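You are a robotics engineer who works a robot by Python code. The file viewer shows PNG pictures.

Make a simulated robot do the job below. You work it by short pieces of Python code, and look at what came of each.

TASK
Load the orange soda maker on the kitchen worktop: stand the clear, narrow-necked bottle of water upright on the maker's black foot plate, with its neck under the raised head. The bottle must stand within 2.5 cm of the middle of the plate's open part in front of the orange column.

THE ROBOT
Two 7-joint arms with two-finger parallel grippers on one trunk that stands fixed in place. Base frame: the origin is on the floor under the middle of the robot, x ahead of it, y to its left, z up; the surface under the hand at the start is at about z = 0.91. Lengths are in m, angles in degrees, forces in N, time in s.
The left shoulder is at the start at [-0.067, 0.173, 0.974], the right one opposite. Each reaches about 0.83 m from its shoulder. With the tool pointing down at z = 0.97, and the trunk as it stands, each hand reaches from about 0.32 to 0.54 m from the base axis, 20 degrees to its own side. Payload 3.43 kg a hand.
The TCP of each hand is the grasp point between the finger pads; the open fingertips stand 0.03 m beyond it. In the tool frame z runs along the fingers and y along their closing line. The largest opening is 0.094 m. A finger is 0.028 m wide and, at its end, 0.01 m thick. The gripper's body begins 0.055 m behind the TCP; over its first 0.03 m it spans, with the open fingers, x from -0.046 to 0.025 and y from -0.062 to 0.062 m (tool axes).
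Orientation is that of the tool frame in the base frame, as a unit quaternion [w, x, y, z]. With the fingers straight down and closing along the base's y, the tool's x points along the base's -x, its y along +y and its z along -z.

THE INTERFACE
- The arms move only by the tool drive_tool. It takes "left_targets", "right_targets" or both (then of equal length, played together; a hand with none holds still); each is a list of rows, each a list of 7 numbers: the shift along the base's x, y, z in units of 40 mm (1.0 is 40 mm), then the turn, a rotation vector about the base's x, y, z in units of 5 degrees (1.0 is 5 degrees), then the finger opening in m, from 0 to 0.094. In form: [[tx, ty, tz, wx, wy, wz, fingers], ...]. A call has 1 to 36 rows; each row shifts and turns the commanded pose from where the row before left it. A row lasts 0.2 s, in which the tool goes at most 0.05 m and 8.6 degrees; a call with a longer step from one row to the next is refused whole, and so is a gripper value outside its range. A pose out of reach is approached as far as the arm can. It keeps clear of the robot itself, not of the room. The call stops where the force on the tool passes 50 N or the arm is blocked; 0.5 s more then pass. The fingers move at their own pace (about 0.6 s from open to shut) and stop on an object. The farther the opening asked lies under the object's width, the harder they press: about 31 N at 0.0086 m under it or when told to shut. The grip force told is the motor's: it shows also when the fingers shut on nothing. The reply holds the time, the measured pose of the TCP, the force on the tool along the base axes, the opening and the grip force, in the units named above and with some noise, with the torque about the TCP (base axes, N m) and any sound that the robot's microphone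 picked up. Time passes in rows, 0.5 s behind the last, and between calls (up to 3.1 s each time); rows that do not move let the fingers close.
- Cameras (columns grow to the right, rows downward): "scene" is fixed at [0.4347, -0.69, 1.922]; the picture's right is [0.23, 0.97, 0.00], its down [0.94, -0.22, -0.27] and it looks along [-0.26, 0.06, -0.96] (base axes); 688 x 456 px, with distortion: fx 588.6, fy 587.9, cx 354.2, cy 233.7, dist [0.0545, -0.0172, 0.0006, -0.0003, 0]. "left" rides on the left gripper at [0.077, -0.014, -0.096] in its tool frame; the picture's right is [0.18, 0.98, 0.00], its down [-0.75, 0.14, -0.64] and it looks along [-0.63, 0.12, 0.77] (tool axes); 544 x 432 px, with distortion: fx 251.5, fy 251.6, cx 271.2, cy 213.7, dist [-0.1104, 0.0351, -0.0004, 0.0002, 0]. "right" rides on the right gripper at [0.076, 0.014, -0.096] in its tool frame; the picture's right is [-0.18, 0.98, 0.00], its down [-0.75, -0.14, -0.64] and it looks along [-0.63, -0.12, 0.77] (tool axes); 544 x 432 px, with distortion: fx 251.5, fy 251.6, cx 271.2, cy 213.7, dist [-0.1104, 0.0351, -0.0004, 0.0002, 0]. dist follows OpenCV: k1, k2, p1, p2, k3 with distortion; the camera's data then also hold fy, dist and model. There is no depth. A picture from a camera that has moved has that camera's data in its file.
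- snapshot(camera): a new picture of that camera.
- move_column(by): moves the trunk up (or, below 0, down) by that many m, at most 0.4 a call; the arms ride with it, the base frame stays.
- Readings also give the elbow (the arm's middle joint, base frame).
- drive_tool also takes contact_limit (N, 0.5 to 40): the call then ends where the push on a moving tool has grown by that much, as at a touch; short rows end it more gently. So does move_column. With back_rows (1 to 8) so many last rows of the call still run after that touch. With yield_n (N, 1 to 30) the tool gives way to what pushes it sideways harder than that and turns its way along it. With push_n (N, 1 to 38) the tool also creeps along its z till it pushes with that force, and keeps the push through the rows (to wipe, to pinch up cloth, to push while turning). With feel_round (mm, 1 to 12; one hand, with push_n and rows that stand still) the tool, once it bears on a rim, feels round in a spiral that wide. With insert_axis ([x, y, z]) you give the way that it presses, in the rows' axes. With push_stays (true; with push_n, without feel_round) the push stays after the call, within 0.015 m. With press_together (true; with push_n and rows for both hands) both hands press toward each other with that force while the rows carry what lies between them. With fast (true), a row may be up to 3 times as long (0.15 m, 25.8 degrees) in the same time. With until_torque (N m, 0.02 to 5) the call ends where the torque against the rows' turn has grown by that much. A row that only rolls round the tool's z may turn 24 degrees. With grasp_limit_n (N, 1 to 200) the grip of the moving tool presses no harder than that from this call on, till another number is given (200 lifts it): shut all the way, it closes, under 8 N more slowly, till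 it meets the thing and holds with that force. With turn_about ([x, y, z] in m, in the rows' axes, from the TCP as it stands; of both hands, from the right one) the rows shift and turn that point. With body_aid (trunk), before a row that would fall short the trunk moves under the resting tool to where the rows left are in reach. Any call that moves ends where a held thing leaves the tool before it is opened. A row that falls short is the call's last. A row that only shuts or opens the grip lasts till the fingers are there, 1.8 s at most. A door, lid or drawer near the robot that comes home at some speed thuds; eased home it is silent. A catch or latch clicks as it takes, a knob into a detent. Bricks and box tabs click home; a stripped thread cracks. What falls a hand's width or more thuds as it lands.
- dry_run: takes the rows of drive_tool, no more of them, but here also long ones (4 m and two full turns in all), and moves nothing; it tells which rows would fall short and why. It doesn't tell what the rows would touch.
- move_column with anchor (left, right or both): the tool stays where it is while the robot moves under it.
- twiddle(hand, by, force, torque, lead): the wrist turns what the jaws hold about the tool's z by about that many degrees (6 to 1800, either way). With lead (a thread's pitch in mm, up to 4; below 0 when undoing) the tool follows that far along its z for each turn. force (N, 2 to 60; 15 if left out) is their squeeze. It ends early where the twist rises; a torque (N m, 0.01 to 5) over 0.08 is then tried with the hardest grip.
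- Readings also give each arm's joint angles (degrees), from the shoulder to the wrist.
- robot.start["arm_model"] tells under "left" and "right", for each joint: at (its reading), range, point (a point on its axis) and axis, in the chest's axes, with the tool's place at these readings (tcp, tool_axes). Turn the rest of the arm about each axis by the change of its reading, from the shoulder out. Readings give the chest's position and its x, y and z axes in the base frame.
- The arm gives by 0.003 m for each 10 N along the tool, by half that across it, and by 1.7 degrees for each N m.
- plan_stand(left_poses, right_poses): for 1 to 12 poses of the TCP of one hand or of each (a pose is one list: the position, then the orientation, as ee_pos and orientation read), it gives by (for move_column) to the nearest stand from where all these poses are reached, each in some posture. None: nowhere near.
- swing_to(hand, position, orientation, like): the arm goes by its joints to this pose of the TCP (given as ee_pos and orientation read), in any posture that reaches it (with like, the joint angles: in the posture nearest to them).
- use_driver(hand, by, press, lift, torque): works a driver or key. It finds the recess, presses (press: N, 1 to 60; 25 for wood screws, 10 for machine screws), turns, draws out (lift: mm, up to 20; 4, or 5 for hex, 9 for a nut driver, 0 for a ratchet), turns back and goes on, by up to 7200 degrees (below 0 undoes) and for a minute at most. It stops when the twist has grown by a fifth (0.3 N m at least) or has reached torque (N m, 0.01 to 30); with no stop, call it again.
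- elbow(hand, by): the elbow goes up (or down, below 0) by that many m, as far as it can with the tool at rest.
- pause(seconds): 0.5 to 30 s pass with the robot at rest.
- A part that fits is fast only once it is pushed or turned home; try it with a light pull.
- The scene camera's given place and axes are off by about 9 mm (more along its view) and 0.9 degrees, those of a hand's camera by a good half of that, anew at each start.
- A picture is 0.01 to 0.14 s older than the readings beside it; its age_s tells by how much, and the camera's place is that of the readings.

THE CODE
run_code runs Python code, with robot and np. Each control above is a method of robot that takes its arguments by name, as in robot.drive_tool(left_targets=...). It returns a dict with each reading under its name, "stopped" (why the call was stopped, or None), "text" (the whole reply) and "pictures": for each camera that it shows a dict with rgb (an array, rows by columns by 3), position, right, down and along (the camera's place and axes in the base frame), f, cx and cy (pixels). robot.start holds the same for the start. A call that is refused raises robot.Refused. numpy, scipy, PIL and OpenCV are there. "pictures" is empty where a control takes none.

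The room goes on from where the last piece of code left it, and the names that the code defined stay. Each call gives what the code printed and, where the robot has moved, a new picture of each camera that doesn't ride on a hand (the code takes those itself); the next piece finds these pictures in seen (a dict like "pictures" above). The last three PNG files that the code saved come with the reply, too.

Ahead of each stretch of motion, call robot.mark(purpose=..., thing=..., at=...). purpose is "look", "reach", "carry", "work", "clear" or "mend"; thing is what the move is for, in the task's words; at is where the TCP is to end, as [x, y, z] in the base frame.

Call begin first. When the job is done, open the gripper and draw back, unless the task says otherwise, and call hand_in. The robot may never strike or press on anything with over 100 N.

Request:
begin()

```text
The code runs in /workdir/runs/start0.
t: 0.0
left_ee_pos: [0.2964, -0.0133, 1.2072]
left_orientation: [-0.001, 0.001, 1.0, 0.001]
left_ft_force: [-0.8, 0.4, -0.4]
left_torque: [0.0, 0.02, 0.0]
left_grip_width: 0.094
left_finger_force: 0.1
left_joint angles: [-58.1, 27.3, -16.5, 45.2, -14.9, 114.5, 35.7]
left_elbow: [0.0845, 0.1298, 1.2577]
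right_ee_pos: [0.0182, -0.4318, 1.1932]
right_orientation: [0.001, 0.0, 1.0, -0.001]
right_ft_force: [-0.9, -0.7, -0.2]
right_torque: [-0.02, 0.03, 0.01]
right_grip_width: 0.0939
right_finger_force: 0.1
right_joint angles: [54.5, -30.7, -7.3, 85.5, -4.9, 102.8, -65.2]
right_elbow: [-0.0956, -0.1732, 1.2976]
trunk travel left (down, up): [-0.253, 0.083]
chest position: [-0.0968, 0.0009, 0.9793]
chest axes: [[0.9868, 0.0, -0.1619], [0.0, 1.0, 0.0], [0.1619, 0.0, 0.9868]]
at 0 s; pictures: scene
```

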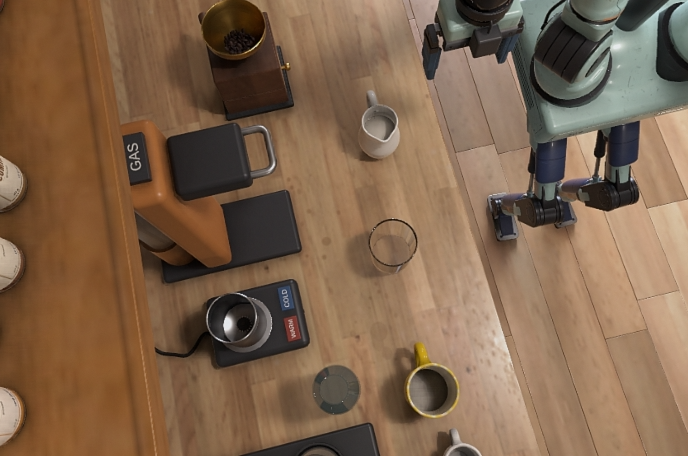

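```python
from PIL import Image
import cv2
print(robot.start.keys())
print(robot.start['text'] if 'text' in robot.start else '')
print(robot.start['arm_model'])
P={}
for c in ['scene','left','right']:
    r=robot.snapshot(camera=c)
    p=r['pictures'][c]; P[c]=p
    print(c,{k:v for k,v in p.items() if k!='rgb'})
    im=Image.fromarray(p['rgb']); im=im.resize((im.width*2,im.height*2),Image.LANCZOS); im.save(c+'0.png')
```

```text
dict_keys(['stopped', 'text', 't', 'left_ee_pos', 'left_orientation', 'left_ft_force', 'left_torque', 'left_grip_width', 'left_finger_force', 'left_joint angles', 'left_elbow', 'right_ee_pos', 'right_orientation', 'right_ft_force', 'right_torque', 'right_grip_width', 'right_finger_force', 'right_joint angles', 'right_elbow', 'trunk travel left (down, up)', 'chest position', 'chest axes', 'pictures', 'arm_model'])
t: 0.0
left_ee_pos: [0.2964, -0.0133, 1.2072]
left_orientation: [-0.001, 0.001, 1.0, 0.001]
left_ft_force: [-0.8, 0.4, -0.4]
left_torque: [0.0, 0.02, 0.0]
left_grip_width: 0.094
left_finger_force: 0.1
left_joint angles: [-58.1, 27.3, -16.5, 45.2, -14.9, 114.5, 35.7]
left_elbow: [0.0845, 0.1298, 1.2577]
right_ee_pos: [0.0182, -0.4318, 1.1932]
right_orientation: [0.001, 0.0, 1.0, -0.001]
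right_ft_force: [-0.9, -0.7, -0.2]
right_torque: [-0.02, 0.03, 0.01]
right_grip_width: 0.0939
right_finger_force: 0.1
right_joint angles: [54.5, -30.7, -7.3, 85.5, -4.9, 102.8, -65.2]
right_elbow: [-0.0956, -0.1732, 1.2976]
trunk travel left (down, up): [-0.253, 0.083]
chest position: [-0.0968, 0.0009, 0.9793]
chest axes: [[0.9868, 0.0, -0.1619], [0.0, 1.0, 0.0], [0.1619, 0.0, 0.9868]]
{'left': {'at': [-58.13, 27.27, -16.51, 45.23, -14.9, 114.51, 35.68], 'range': [[-129.0, 129.0], [-84.0, 118.0], [-147.0, 147.0], [2.0, 147.0], [-164.0, 164.0], [-115.0, 115.0], [-172.0, 172.0]], 'point': [[0.03, 0.1192, -0.1485], [0.03, 0.1734, 0.0], [0.0534, 0.1676, 0.0937], [0.1325, 0.1294, 0.3046], [0.1843, 0.0944, 0.3847], [0.3181, -0.0133, 0.4917], [0.3294, -0.0133, 0.4227]], 'axis': [[0.0, 0.3429, 0.9394], [0.8493, 0.4959, -0.181], [-0.2419, 0.0607, -0.9684], [0.6809, 0.7217, -0.1248], [-0.6611, 0.5323, -0.5288], [0.577, 0.8112, 0.0952], [-0.1622, -0.0005, 0.9868]], 'slides': [False, False, False, False, False, False, False], 'tcp': [0.3513, -0.0132, 0.2894], 'tool_axes': [[-0.9868, 0.0018, -0.1622], [0.0017, 1.0, 0.0008], [0.1622, 0.0005, -0.9868]]}, 'right': {'at': [54.55, -30.66, -7.3, 85.54, -4.91, 102.81, -65.24], 'range': [[-129.0, 129.0], [-84.0, 118.0], [-147.0, 147.0], [2.0, 147.0], [-164.0, 164.0], [-115.0, 115.0], [-172.0, 172.0]], 'point': [[0.03, -0.1192, -0.1485], [0.03, -0.1734, 0.0], [0.0014, -0.1642, 0.0919], [-0.0515, -0.1745, 0.314], [-0.028, -0.253, 0.3741], [0.0463, -0.4322, 0.4318], [0.0576, -0.4322, 0.3627]], 'axis': [[0.0, 0.3429, -0.9394], [0.8146, 0.5448, 0.1989], [-0.2958, 0.0953, 0.9505], [0.8714, 0.4346, 0.2276], [0.3673, -0.8854, 0.2848], [0.896, 0.4189, 0.147], [0.1619, 0.0001, -0.9868]], 'slides': [False, False, False, False, False, False, False], 'tcp':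 [0.0795, -0.4322, 0.2295], 'tool_axes': [[-0.9868, -0.0001, -0.1619], [-0.0001, 1.0, 0.0001], [0.1619, 0.0001, -0.9868]]}}
scene {'position': array([ 0.4347, -0.69  ,  1.922 ]), 'right': array([0.2274, 0.9738, 0.    ]), 'down': array([ 0.9387, -0.2192, -0.2662]), 'along': array([-0.2592,  0.0605, -0.9639]), 'f': 588.6, 'cx': 354.2, 'cy': 233.7, 'fy': 587.9, 'dist': array([ 0.0545, -0.0172,  0.0006, -0.0003,  0.    ]), 'model': 'radial', 'age_s': 0.112}
left {'position': array([ 0.2216, -0.0254,  1.304 ]), 'right': array([-0.1829,  0.9831,  0.002 ]), 'down': array([0.7533, 0.1389, 0.6429]), 'along': array([ 0.6318,  0.119 , -0.766 ]), 'f': 251.5, 'cx': 271.2, 'cy': 213.7, 'fy': 251.6, 'dist': array([-0.1104,  0.0351, -0.0004,  0.0002,  0.    ]), 'model': 'radial', 'age_s': 0.127}
right {'position': array([-0.0573, -0.4175,  1.2886]), 'right': array([ 0.1845,  0.9828, -0.    ]), 'down': array([ 0.7538, -0.1415,  0.6417]), 'along': array([ 0.6306, -0.1185, -0.767 ]), 'f': 251.5, 'cx': 271.2, 'cy': 213.7, 'fy': 251.6, 'dist': array([-0.1104,  0.0351, -0.0004,  0.0002,  0.    ]), 'model': 'radial', 'age_s': 0.135}
at 0 s; pictures: scene0.png, left0.png, right0.png
```

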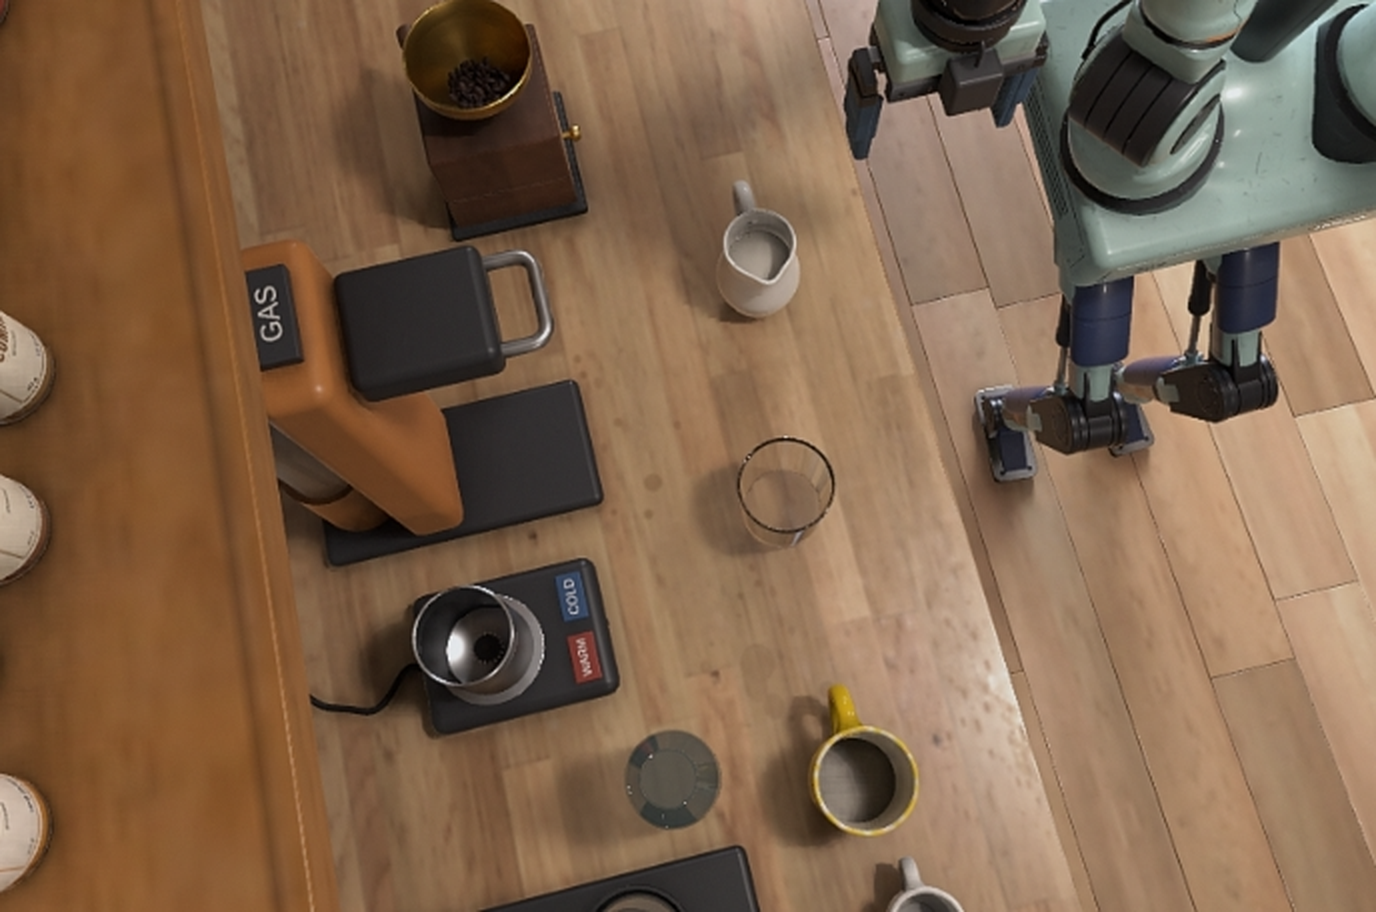

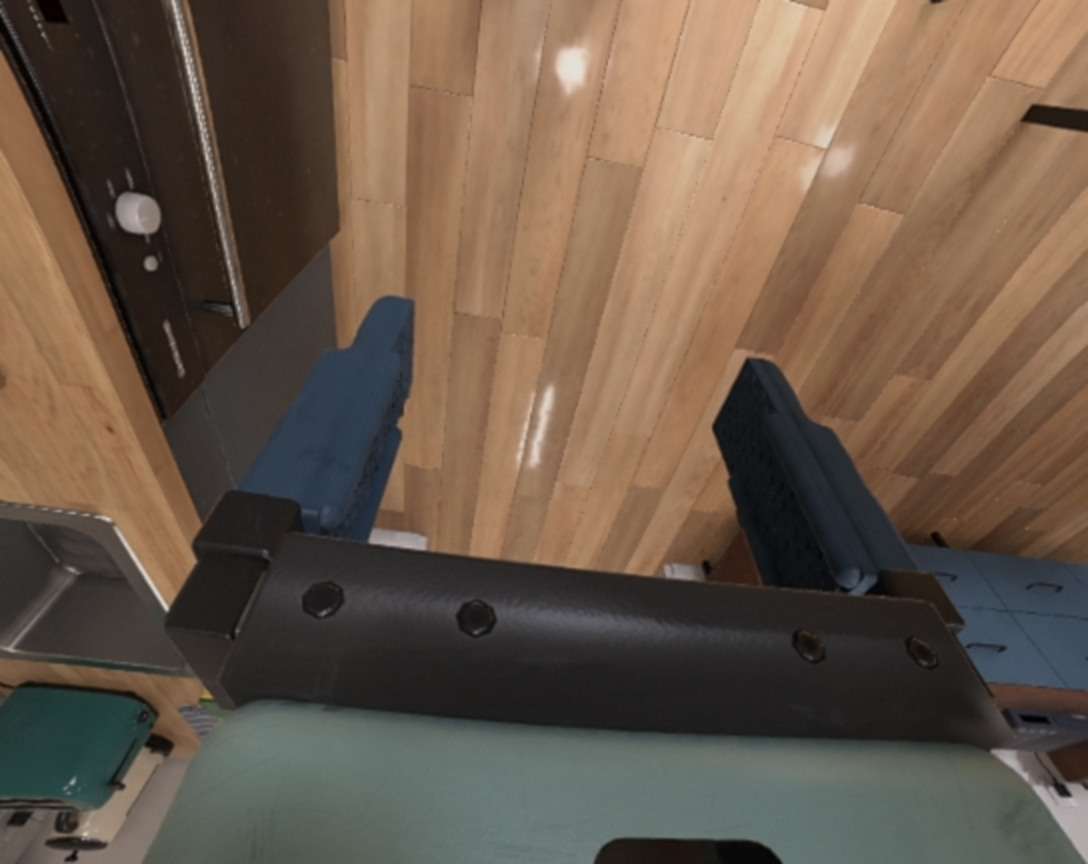

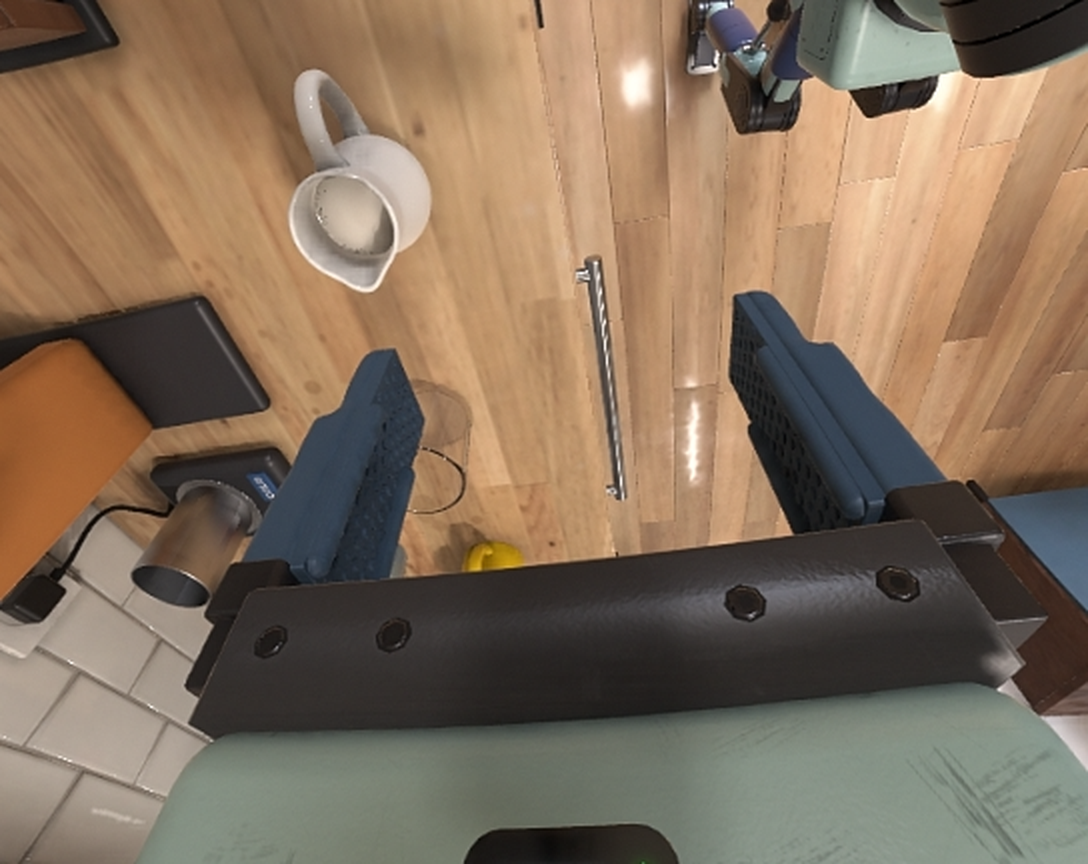

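```python
from scipy.spatial.transform import Rotation as R
def Kof(p): return np.array([[p['f'],0,p['cx']],[0,p.get('fy',p['f']),p['cy']],[0,0,1.]])
def ray(p,u,v):
    xy=cv2.undistortPointsIter(np.array([[[u,v]]],float),Kof(p),np.array(p['dist'],float),None,None,(3,100,1e-9))[0,0]
    d=np.array(p['right'])*xy[0]+np.array(p['down'])*xy[1]+np.array(p['along'])
    return np.array(p['position']),d/np.linalg.norm(d)
def onz(p,u,v,z):
    o,d=ray(p,u,v); return o+d*(z-o[2])/d[2]
def proj(p,X):
    X=np.atleast_2d(np.array(X,float))-p['position']
    Xc=np.stack([X@p['right'],X@p['down'],X@p['along']],1)
    return cv2.projectPoints(Xc,np.zeros(3),np.zeros(3),Kof(p),np.array(p['dist'],float))[0][:,0]
def tri(*obs):
    A=np.zeros((3,3));b=np.zeros(3);rs=[]
    for p,u,v in obs:
        o,d=ray(p,u,v);M=np.eye(3)-np.outer(d,d);A+=M;b+=M@o;rs.append((o,M))
    X=np.linalg.solve(A,b)
    return X,[float(np.linalg.norm(M@(X-o))) for o,M in rs]
def crop(p,box,s,name,gain=1):
    a=np.clip(p['rgb'].astype(float)*gain,0,255).astype(np.uint8)
    im=Image.fromarray(a).crop(box); im.resize((im.width*s,im.height*s),Image.BICUBIC).save(name)
np.set_printoptions(precision=4,suppress=True)
S=P['scene']
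for n,(u,v) in dict(bottle=(336,389),glass=(392,252),mug=(428,392),jug=(379,138),plateFR=(287,190),plateFL=(301,251),plateBL=(164,282),edge1=(440,125),edge2=(535,450),frother1=(296,280),frother2=(310,345),frother3=(217,367),scale=(372,423)).items():
    print(n,onz(S,u,v,0.91))
crop(S,(280,330,400,450),8,'a.png')
crop(S,(100,100,330,300),5,'b.png')
crop(P['right'],(0,130,280,330),4,'c.png')
```

```text
bottle [ 0.4158 -0.7166  0.91  ]
glass [ 0.2105 -0.569   0.91  ]
mug [ 0.4549 -0.5695  0.91  ]
jug [-0.0075 -0.5393  0.91  ]
plateFR [ 0.0543 -0.7267  0.91  ]
plateFL [ 0.1721 -0.7253  0.91  ]
plateBL [ 0.1722 -0.9674  0.91  ]
edge1 [-0.007  -0.4217  0.91  ]
edge2 [ 0.5789 -0.4261  0.91  ]
frother1 [ 0.2212 -0.7444  0.91  ]
frother2 [ 0.3359 -0.7437  0.91  ]
frother3 [ 0.3355 -0.902   0.91  ]
scale [ 0.4811 -0.671   0.91  ]
at 0 s; pictures: a.png, b.png, c.png
```

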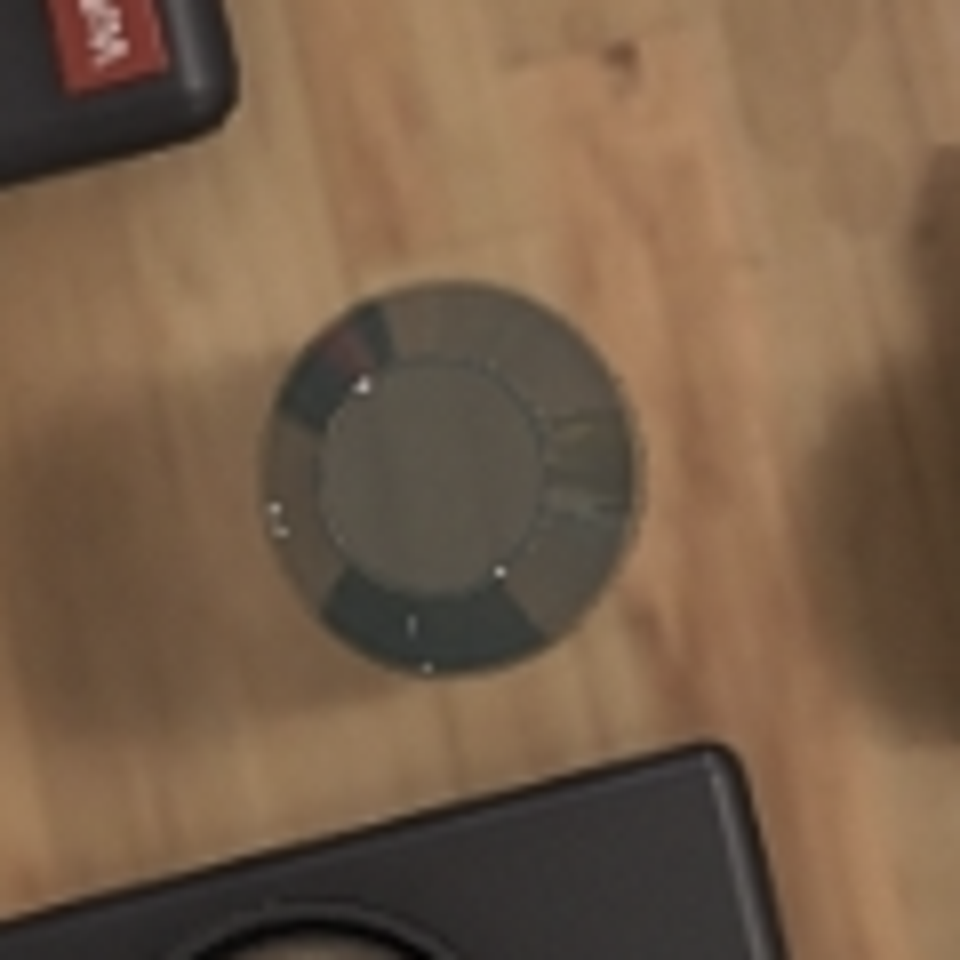

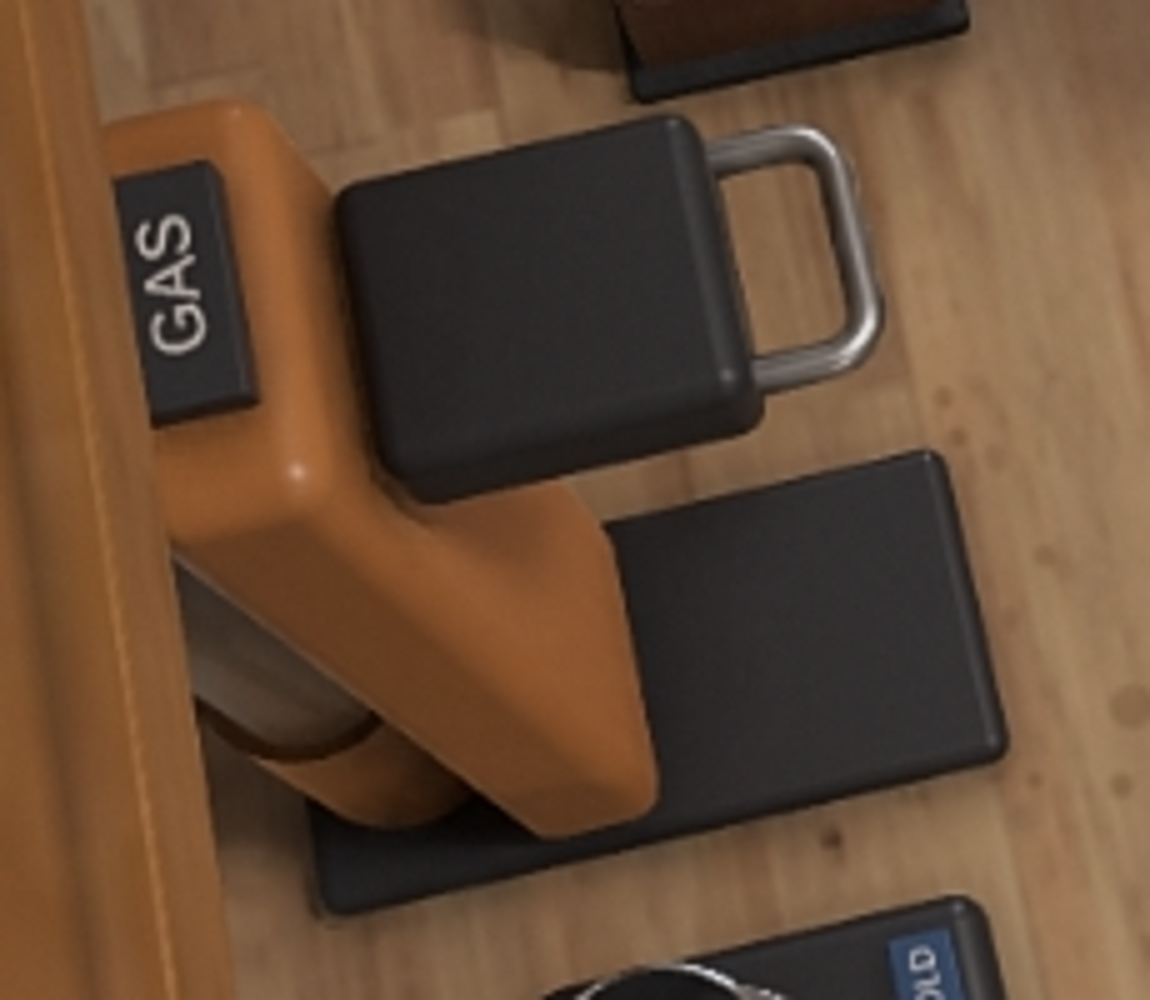

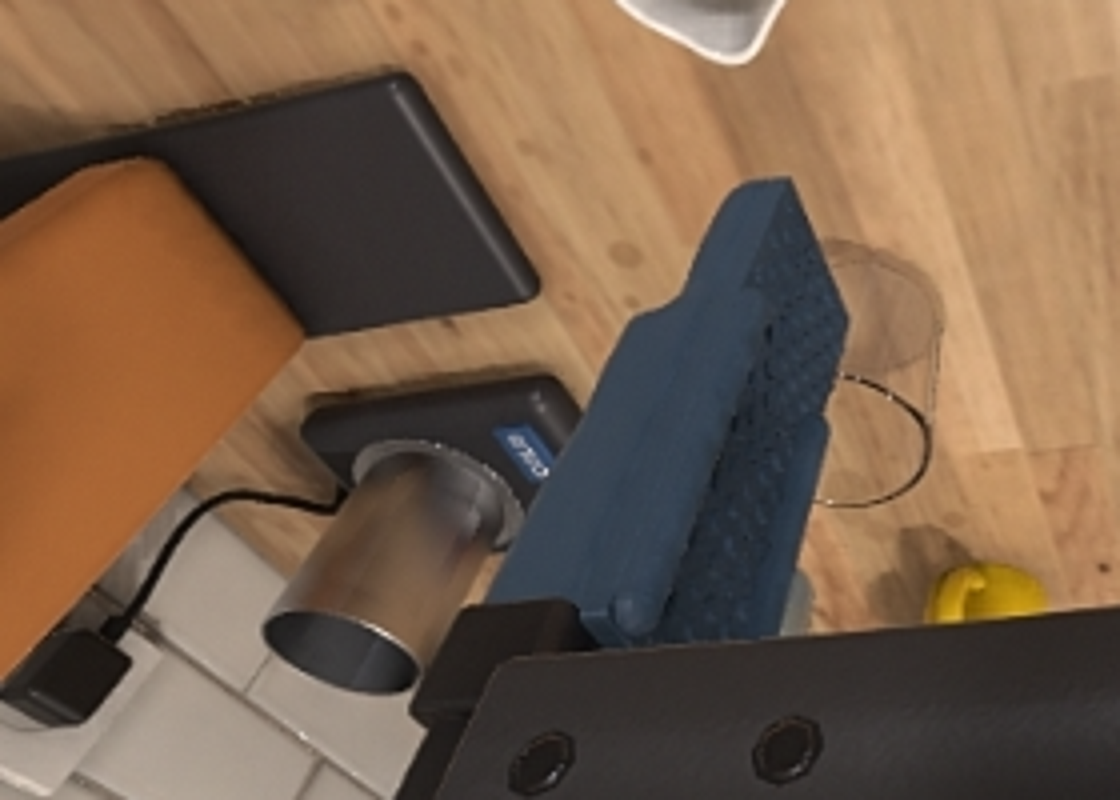

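```python
Rr=P['right']
print('plate FR',tri((S,100+935/5,100+455/5),(Rr,402/4,130+78/4)))
print('plate FL',tri((S,100+1003/5,100+750/5),(Rr,535/4,130+295/4)))
print('stain',tri((S,100+1133/5,100+705/5),(Rr,626/4,130+254/4)))
print('stain2',tri((S,100+1045/5,100+555/5),(Rr,531/4,130+186/4)))
print('knot',tri((S,100+832/5,100+838/5),(Rr,449/4,130+324/4)))
print('jug spout',tri((S,764/2,286/2),(Rr,368/2,291/2)))
print('glass rim c',tri((S,786/2,484/2),(Rr,428/2,480/2)))
print('frother rim c',tri((S,464/2,636/2),(Rr,171/2,586/2)))
print('cold',tri((S,571/2,596/2),(Rr,527/4,130+455/4)))
def onx(p,u,v,x):
    o,d=ray(p,u,v); return o+d*(x-o[0])/d[0]
for n,(u,v) in dict(head_top_c=(100+535/5,100+285/5),head_front=(100+715/5,100+250/5),handle=(100+850/5,100+240/5),coltop=(100+270/5,100+290/5)).items():
    print(n,onx(S,u,v,0.115))
for z in [0.92,0.925]:
  for n,(u,v) in dict(colbaseL=(100+658/5,100+790/5),colbaseR=(100+612/5,100+540/5),FR=(100+935/5,100+455/5),FL=(100+1003/5,100+750/5)).items():
    print(z,n,onz(S,u,v,z))
for z in [0.91,1.0,1.05,1.1,1.15]:
    c=onz(S,280+452/8,330+478/8,z); a=onz(S,280+258/8,330+478/8,z); b=onz(S,280+646/8,330+478/8,z)
    c2=onz(S,280+432/8,330+476/8,z); a2=onz(S,280+317/8,330+476/8,z); b2=onz(S,280+547/8,330+476/8,z)
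    print(z,c,np.linalg.norm(a-b),c2,np.linalg.norm(a2-b2))
for z in [1.3,1.4,1.5]:
    print('shelf',onz(S,101,0,z),onz(S,170,455,z))
```

```text
plate FR (array([ 0.0592, -0.7269,  0.9181]), [3.308238512296393e-05, 3.30823851230219e-05])
plate FL (array([ 0.1726, -0.7258,  0.9215]), [0.0008093074447535332, 0.0008093074447538757])
stain (array([ 0.1648, -0.6775,  0.9116]), [0.00024461811924838644, 0.0002446181192484811])
stain2 (array([ 0.1113, -0.6937,  0.9289]), [0.0033326617186790284, 0.0033326617186790163])
knot (array([ 0.1874, -0.7907,  0.9106]), [0.0005019501369576899, 0.0005019501369577213])
jug spout (array([ 0.0472, -0.5481,  1.0067]), [0.003623466196688051, 0.0036234661966880483])
glass rim c (array([ 0.2167, -0.5699,  0.9993]), [0.0046876240606126465, 0.004687624060612767])
frother rim c (array([ 0.2808, -0.8439,  1.0372]), [0.0025165456583858886, 0.0025165456583858756])
cold (array([ 0.2532, -0.767 ,  0.9441]), [0.0016148844044243645, 0.0016148844044243677])
head_top_c [ 0.115  -0.8021  1.2434]
head_front [ 0.115  -0.7574  1.2419]
handle [ 0.115  -0.7248  1.2313]
coltop [ 0.115  -0.8585  1.2703]
0.92 colbaseL [ 0.1595 -0.845   0.92  ]
0.92 colbaseR [ 0.0655 -0.845   0.92  ]
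0.92 FR [ 0.06   -0.7268  0.92  ]
0.92 FL [ 0.1728 -0.7253  0.92  ]
0.925 colbaseL [ 0.1609 -0.8443  0.925 ]
0.925 colbaseR [ 0.0673 -0.8443  0.925 ]
0.925 FR [ 0.0618 -0.7266  0.925 ]
0.925 FL [ 0.1741 -0.7251  0.925 ]
0.91 [ 0.4172 -0.716   0.91  ] 0.08027979275605672 [ 0.4159 -0.72    0.91  ] 0.04759454251784497
1.0 [ 0.4187 -0.7137  1.    ] 0.07314028549514257 [ 0.4175 -0.7173  1.    ] 0.04336182628602077
1.05 [ 0.4196 -0.7124  1.05  ] 0.06917389257241247 [ 0.4185 -0.7158  1.05  ] 0.04101031726834069
1.1 [ 0.4205 -0.7111  1.1   ] 0.06520749964968238 [ 0.4194 -0.7143  1.1   ] 0.03865880825066057
1.15 [ 0.4213 -0.7098  1.15  ] 0.06124110672695238 [ 0.4203 -0.7128  1.15  ] 0.03630729923298049
shelf [-0.0883 -0.8824  1.3   ] [ 0.4461 -0.8784  1.3   ]
shelf [-0.0042 -0.8515  1.4   ] [ 0.4442 -0.8481  1.4   ]
shelf [ 0.0798 -0.8205  1.5   ] [ 0.4424 -0.8178  1.5   ]
at 0 s; pictures: none, as the robot has not moved
```

```python
def Rq(q): return R.from_quat([q[1],q[2],q[3],q[0]])
def qR(r):
    q=r.as_quat(); return [float(q[3]),float(q[0]),float(q[1]),float(q[2])]
def side(yaw,pitch,up=True):
    a,p=np.radians([yaw,pitch])
    z=np.array([np.cos(a)*np.cos(p),np.sin(a)*np.cos(p),-np.sin(p)])
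    x=np.array([np.cos(a)*np.sin(p),np.sin(a)*np.sin(p),np.cos(p)])*(1 if up else -1)
    return R.from_matrix(np.stack([x,np.cross(z,x),z],1))
AM=robot.start['arm_model']['right']
def fk(q,st=robot.start):
    T=np.eye(4); pts=[]
    for i in range(7):
        p=np.array(AM['point'][i]); ax=np.array(AM['axis'][i]); ax=ax/np.linalg.norm(ax)
        pts.append(T[:3,:3]@p+T[:3,3])
        Ri=R.from_rotvec(ax*np.radians(q[i]-AM['at'][i])).as_matrix()
        Ti=np.eye(4);Ti[:3,:3]=Ri;Ti[:3,3]=p-Ri@p; T=T@Ti
    C=np.array(st['chest axes']).T; c=np.array(st['chest position'])
    tcp=T[:3,:3]@np.array(AM['tcp'])+T[:3,3]
    return C@tcp+c, C@T[:3,:3]@np.array(AM['tool_axes']).T, np.array(pts)@C.T+c
q0=np.array(robot.start['right_joint angles'])
print(fk(q0))
def row(p0,r0,p1,r1,g):
    return list((np.array(p1)-p0)/0.04)+list(np.degrees((r1*r0.inv()).as_rotvec())/5)+[g]
p0=np.array(robot.start['right_ee_pos']); r0=Rq(robot.start['right_orientation'])
for up in [True,False]:
    W=[(p0,r0),(np.array([0.32,-0.57,1.10]),side(-55,20,up)),(np.array([0.419,-0.713,1.0]),side(-55,20,up)),(np.array([0.40,-0.69,1.07]),side(-55,20,up)),(np.array([0.115,-0.68,1.06]),side(-85,20,up)),(np.array([0.115,-0.79,1.012]),side(-85,20,up))]
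    rows=[row(*W[i],*W[i+1],0.094) for i in range(len(W)-1)]
    try:
        d=robot.dry_run(right_targets=[[float(x) for x in r] for r in rows]); print(up,d['text'])
    except robot.Refused as e: print(e)
```

```text
(array([ 0.0189, -0.4312,  1.1933]), array([[-1.    , -0.0001,  0.0012],
       [-0.0001,  1.    , -0.0011],
       [-0.0012, -0.001 , -1.    ]]), array([[-0.0912, -0.1183,  0.8279],
       [-0.0672, -0.1725,  0.9744],
       [-0.0806, -0.1633,  1.0697],
       [-0.097 , -0.1735,  1.2975],
       [-0.0641, -0.2519,  1.3531],
       [ 0.0187, -0.431 ,  1.3983],
       [ 0.0187, -0.4311,  1.3283]]))
True every row is in reach
False every row is in reach
at 0 s; pictures: scene
```

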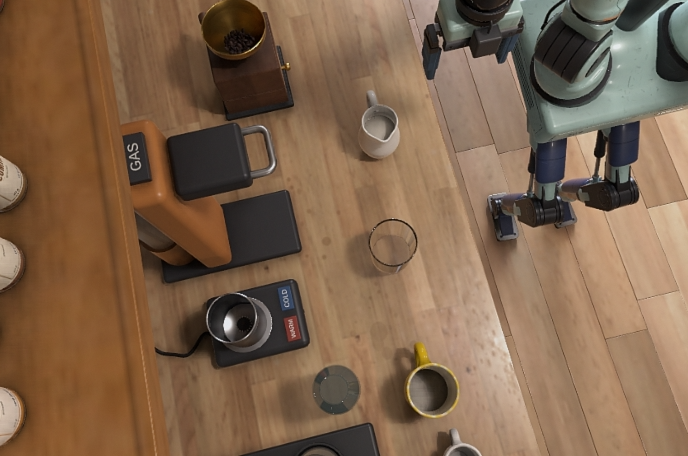

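```python
from scipy.optimize import least_squares
from scipy.spatial.transform import Slerp
lo=np.array(AM['range'])[:,0];hi=np.array(AM['range'])[:,1]
def ik(p,r,q,st=robot.start,w=0.01):
    def f(x):
        t,M,_=fk(x,st)
        return np.r_[(t-p)*5,(R.from_matrix(M)*r.inv()).as_rotvec(),w*np.radians(x-q)]
    s=least_squares(f,np.clip(q,lo+1e-3,hi-1e-3),bounds=(lo,hi)); return s.x,np.linalg.norm(s.fun[:6])
for up in [True,False]:
    W=[(p0,r0),(np.array([0.32,-0.57,1.10]),side(-55,20,up)),(np.array([0.419,-0.713,1.0]),side(-55,20,up)),(np.array([0.40,-0.69,1.07]),side(-55,20,up)),(np.array([0.115,-0.68,1.06]),side(-85,20,up)),(np.array([0.115,-0.79,1.012]),side(-85,20,up))]
    q=q0.copy(); print(up, np.degrees((W[1][1]*r0.inv()).magnitude()))
    for i in range(len(W)-1):
        sl=Slerp([0,1],R.concatenate([W[i][1],W[i+1][1]]))
        for t in np.linspace(0,1,11)[1:]:
            q,e=ik(W[i][0]*(1-t)+W[i+1][0]*t,sl(t),q)
            if t==1 or (i==0 and abs(t-.5)<1e-6): 
                pts=fk(q)[2]; print(i,t,q.round(0),round(e,4),'elbow',pts[3].round(3),'wrist',pts[5].round(3))
```

```text
True 135.5201500366461
0 0.5 [ 49. -25.  17. 101. -41.  63. -79.] 0.0 elbow [-0.077 -0.196  1.298] wrist [ 0.168 -0.368  1.303]
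0 1.0 [  51.  -10.   17.  110. -117.   23.  -63.] 0.0003 elbow [-0.023 -0.261  1.283] wrist [ 0.21  -0.412  1.17 ]
1 1.0 [  49.   26.   13.   72. -121.   19.  -68.] 0.0001 elbow [ 0.084 -0.383  1.169] wrist [ 0.308 -0.555  1.07 ]
2 1.0 [  47.   16.   11.   76. -102.   18.  -85.] 0.0 elbow [ 0.059 -0.354  1.212] wrist [ 0.289 -0.532  1.14 ]
3 1.0 [  59.  -11.   -0.  116. -124.   28.  -46.] 0.0 elbow [-0.029 -0.264  1.283] wrist [ 0.098 -0.488  1.13 ]
4 1.0 [  64.    9.   -5.   96. -137.   21.  -33.] 0.0 elbow [ 0.011 -0.353  1.232] wrist [ 0.098 -0.598  1.082]
False 86.66733710661957
0 0.5 [ 59. -30.   3. 102.  12.  52. -39.] 0.0 elbow [-0.08  -0.168  1.299] wrist [ 0.077 -0.424  1.312]
0 1.0 [103. -21.  55. 110.  28.  -9. -15.] 0.0002 elbow [ 0.034 -0.196  1.282] wrist [ 0.209 -0.412  1.17 ]
1 1.0 [ 75.  36.  61.  72.  55. -34. -90.] 0.0 elbow [ 0.04  -0.436  1.13 ] wrist [ 0.309 -0.555  1.07 ]
2 1.0 [ 82.  25.  64.  76.  68. -33. -96.] 0.0 elbow [ 0.021 -0.406  1.182] wrist [ 0.29  -0.532  1.14 ]
3 1.0 [105. -14.  38. 116.  46. -19. -29.] 0.0001 elbow [ 0.018 -0.241  1.28 ] wrist [ 0.098 -0.488  1.13 ]
4 1.0 [103.  12.  41.  96.  49. -27. -47.] 0.0 elbow [-0.023 -0.367  1.23 ] wrist [ 0.098 -0.598  1.082]
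at 0 s; pictures: none, as the robot has not moved
```

```python
M0=r0.as_matrix()
camT=dict(position=M0.T@(Rr['position']-p0),right=M0.T@Rr['right'],down=M0.T@Rr['down'],along=M0.T@Rr['along'])
print(camT)
def camat(p,r):
    M=r.as_matrix(); c=dict(Rr); c['position']=np.array(p)+M@camT['position']
    for k in ['right','down','along']: c[k]=M@camT[k]
    return c
for p,y,pi in [((0.27,-0.53,1.15),-60,20),((0.29,-0.55,1.13),-58,20),((0.29,-0.55,1.13),-58,15),((0.30,-0.55,1.10),-58,15),((0.32,-0.57,1.10),-55,20)]:
    c=camat(p,side(y,pi))
    print(p,y,pi,c['position'],proj(c,[[0.419,-0.713,0.91],[0.419,-0.713,1.12],[0.115,-0.79,0.92],[0.115,-0.79,1.12],[0.115,-0.79,1.17]]).round(0).tolist())
```

```text
{'position': array([ 0.0753,  0.0141, -0.0956]), 'right': array([-0.1845,  0.9828, -0.0016]), 'down': array([-0.7551, -0.1428, -0.6399]), 'along': array([-0.6291, -0.117 ,  0.7685])}
(0.27, -0.53, 1.15) -60 20 [ 0.2258 -0.4816  1.2535] [[265.0, 169.0], [230.0, 52.0], [461.0, 178.0], [585.0, 26.0], [746.0, -127.0]]
(0.29, -0.55, 1.13) -58 20 [ 0.2441 -0.5032  1.2335] [[272.0, 172.0], [237.0, 41.0], [487.0, 189.0], [731.0, -15.0], [1430.0, -494.0]]
(0.29, -0.55, 1.13) -58 15 [ 0.2394 -0.4957  1.2275] [[275.0, 188.0], [241.0, 60.0], [490.0, 204.0], [693.0, 14.0], [1133.0, -302.0]]
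(0.3, -0.55, 1.1) -58 15 [ 0.2494 -0.4957  1.1975] [[277.0, 177.0], [242.0, 28.0], [511.0, 192.0], [961.0, -144.0], [3073.0, -1590.0]]
(0.32, -0.57, 1.1) -55 20 [ 0.2717 -0.5256  1.2035] [[286.0, 174.0], [254.0, 16.0], [537.0, 205.0], [2098.0, -488.0], [24278.0, -11450.0]]
at 0 s; pictures: none, as the robot has not moved
```

```python
from scipy.interpolate import PchipInterpolator, CubicSpline
def ease(n,a=0.2):
    t=(np.arange(n)+.5)/n; v=np.minimum(1,np.minimum(t,1-t)/a+0.15); s=np.r_[0,np.cumsum(v)]; return s/s[-1]
def bez(pts,s):
    pts=[np.array(p,float) for p in pts]
    while len(pts)>1: pts=[a*(1-s)+b*s for a,b in zip(pts[:-1],pts[1:])]
    return pts[0]
def path(pts,ra,rb,n,a=0.2):
    sl=Slerp([0,1],R.concatenate([ra,rb]))
    return [(bez(pts,s),sl(min(1,s))) for s in ease(n,a)]
def rows_of(W,g): return [[float(x) for x in row(*W[i],*W[i+1],g)] for i in range(len(W)-1)]
def chk(rows):
    a=np.array(rows); print(len(a),'max step',np.linalg.norm(a[:,:3],axis=1).max()*0.04,np.linalg.norm(a[:,3:6],axis=1).max()*5)
def show(r):
    print({k:v for k,v in r.items() if k.startswith('right') or k in('stopped','t','chest position')})
def snap(c,name,s=2):
    p=robot.snapshot(camera=c)['pictures'][c]
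    im=Image.fromarray(p['rgb']); im.resize((im.width*s,im.height*s),Image.LANCZOS).save(name); return p
p1=np.array([0.295,-0.55,1.125]); r1=side(-70,20)
print(proj(camat(p1,r1),[[0.419,-0.713,0.91],[0.419,-0.713,1.12],[0.115,-0.79,0.92],[0.115,-0.79,1.12],[0.115,-0.79,1.15]]).round(0).tolist())
W=path([p0,[0.15,-0.48,1.19],p1],r0,r1,20); rows=rows_of(W,0.094); chk(rows)
d=robot.dry_run(right_targets=rows); print(d['text'])
if 'every row is in reach' in d['text']:
    robot.mark(purpose='reach',thing='clear narrow-necked bottle of water',at=p1.tolist())
    r=robot.drive_tool(right_targets=rows); print(r['text'])
    H1=snap('right','r1.png')
```

```text
[[250.0, 179.0], [198.0, 50.0], [455.0, 161.0], [588.0, -22.0], [680.0, -124.0]]
20 max step 0.019656617015233552 7.2264218077881495
every row is in reach
t: 4.6
left_ee_pos: [0.2964, -0.0133, 1.2072]
left_orientation: [-0.001, 0.001, 1.0, 0.001]
left_ft_force: [-0.1, -0.4, -0.5]
left_torque: [0.01, 0.0, -0.01]
left_grip_width: 0.094
left_finger_force: 0.1
left_joint angles: [-58.1, 27.3, -16.5, 45.2, -14.9, 114.5, 35.7]
left_elbow: [0.0845, 0.1298, 1.2577]
right_ee_pos: [0.2943, -0.5491, 1.1241]
right_orientation: [0.331, 0.67, -0.471, 0.468]
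right_ft_force: [0.2, 0.6, 0.4]
right_torque: [0.03, 0.0, -0.02]
right_grip_width: 0.0939
right_finger_force: 0.1
right_joint angles: [54.8, -12.6, 28.7, 108.9, -95.6, 41.9, -74.7]
right_elbow: [-0.0231, -0.244, 1.2889]
right joints allow a turn about the tool's z of: [240.0, -90.0]
trunk travel left (down, up): [-0.253, 0.083]
chest position: [-0.0968, 0.0009, 0.9793]
chest axes: [[0.9868, 0.0, -0.1619], [0.0, 1.0, 0.0], [0.1619, 0.0, 0.9868]]
at 5 s; pictures: scene, r1.png
```

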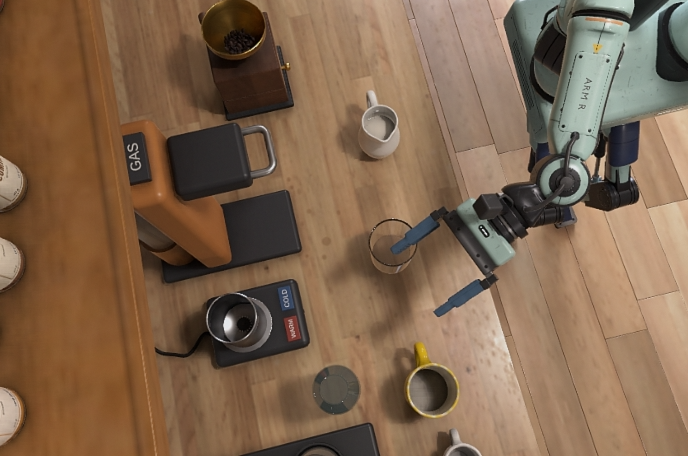

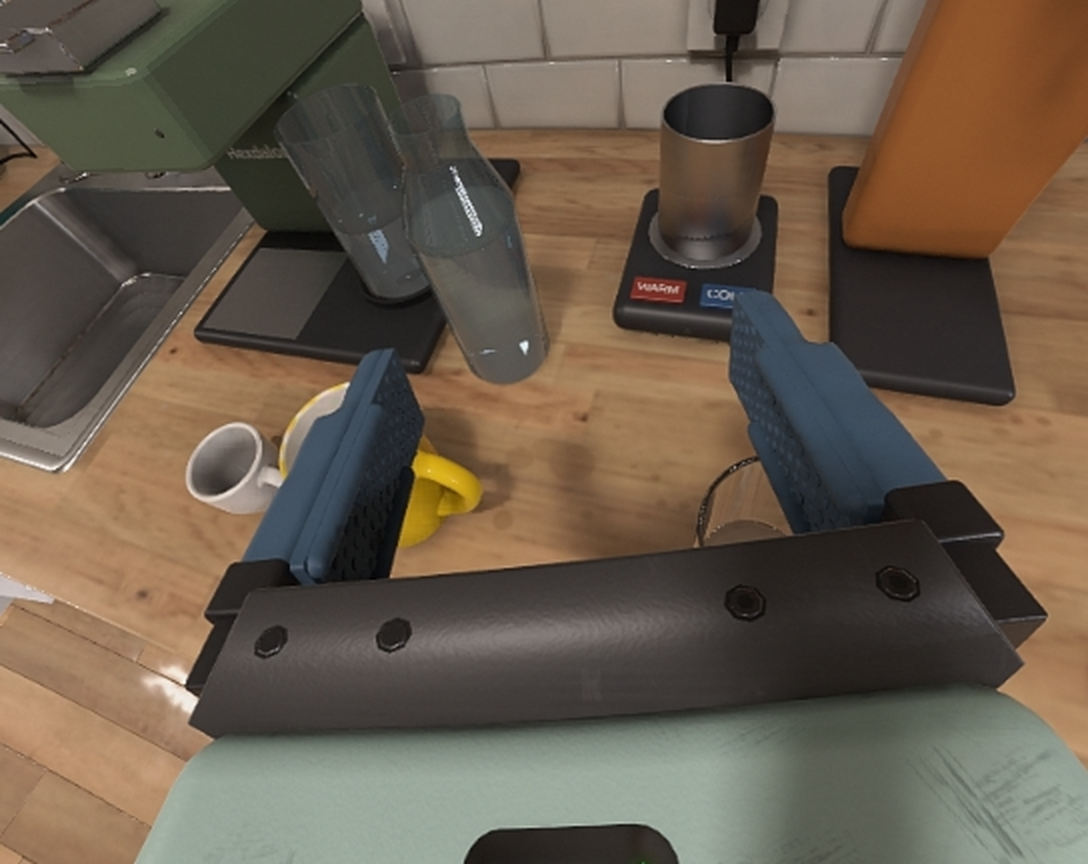

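```python
crop(H1,(170,30,300,200),7,'a.png',1.4)
S1=seen['scene']
print({k:v for k,v in H1.items() if k!='rgb'})
print('top',tri((S,280+432/8,330+476/8),(H1,425/2,115/2)))
print('base',onz(H1,507/2,348/2,0.91))
print('plate FR',tri((S,100+935/5,100+455/5),(H1,1010/2,393/2),(Rr,402/4,130+78/4)),onz(H1,1010/2,393/2,0.92))
print('colbase',onz(H1,846/2,244/2,0.922),onz(H1,990/2,257/2,0.922))
print('frother rim',tri((S,464/2,636/2),(Rr,171/2,586/2),(H1,719/2,112/2)))
print('warm',tri((S,585/2,657/2),(H1,657/2,290/2)))
print('knot',tri((S,280+625/8,330+58/8),(H1,583/2,417/2)),onz(H1,583/2,417/2,0.91),onz(S,280+625/8,330+58/8,0.91))
crop(S1,(370,150,600,340),5,'b.png')
```

```text
{'position': array([ 0.2602, -0.4946,  1.2283]), 'right': array([-0.9469, -0.2731, -0.17  ]), 'down': array([-0.1599,  0.8581, -0.4878]), 'along': array([ 0.2791, -0.4348, -0.8562]), 'f': 251.5, 'cx': 271.2, 'cy': 213.7, 'fy': 251.6, 'dist': array([-0.1104,  0.0351, -0.0004,  0.0002,  0.    ]), 'model': 'radial', 'age_s': 0.114}
top (array([ 0.4148, -0.7173,  1.1066]), [0.005656037857808749, 0.005656037857808962])
base [ 0.4143 -0.7234  0.91  ]
plate FR (array([ 0.0592, -0.7273,  0.9229]), [0.0017969513529770094, 0.004292223777846213, 0.0034503869733173947]) [ 0.0546 -0.7348  0.92  ]
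colbase [ 0.1574 -0.8639  0.922 ] [ 0.0509 -0.8632  0.922 ]
frother rim (array([ 0.277 , -0.8428,  1.0388]), [0.00595211040884312, 0.0005465349166868806, 0.005914420829162202])
warm (array([ 0.3028, -0.7655,  0.9464]), [0.004111833380049926, 0.004111833380049943])
knot (array([ 0.3386, -0.6639,  0.9171]), [0.0045465462155237744, 0.004546546215523759]) [ 0.3364 -0.6703  0.91  ] [ 0.3419 -0.6615  0.91  ]
at 5 s; pictures: a.png, b.png
```

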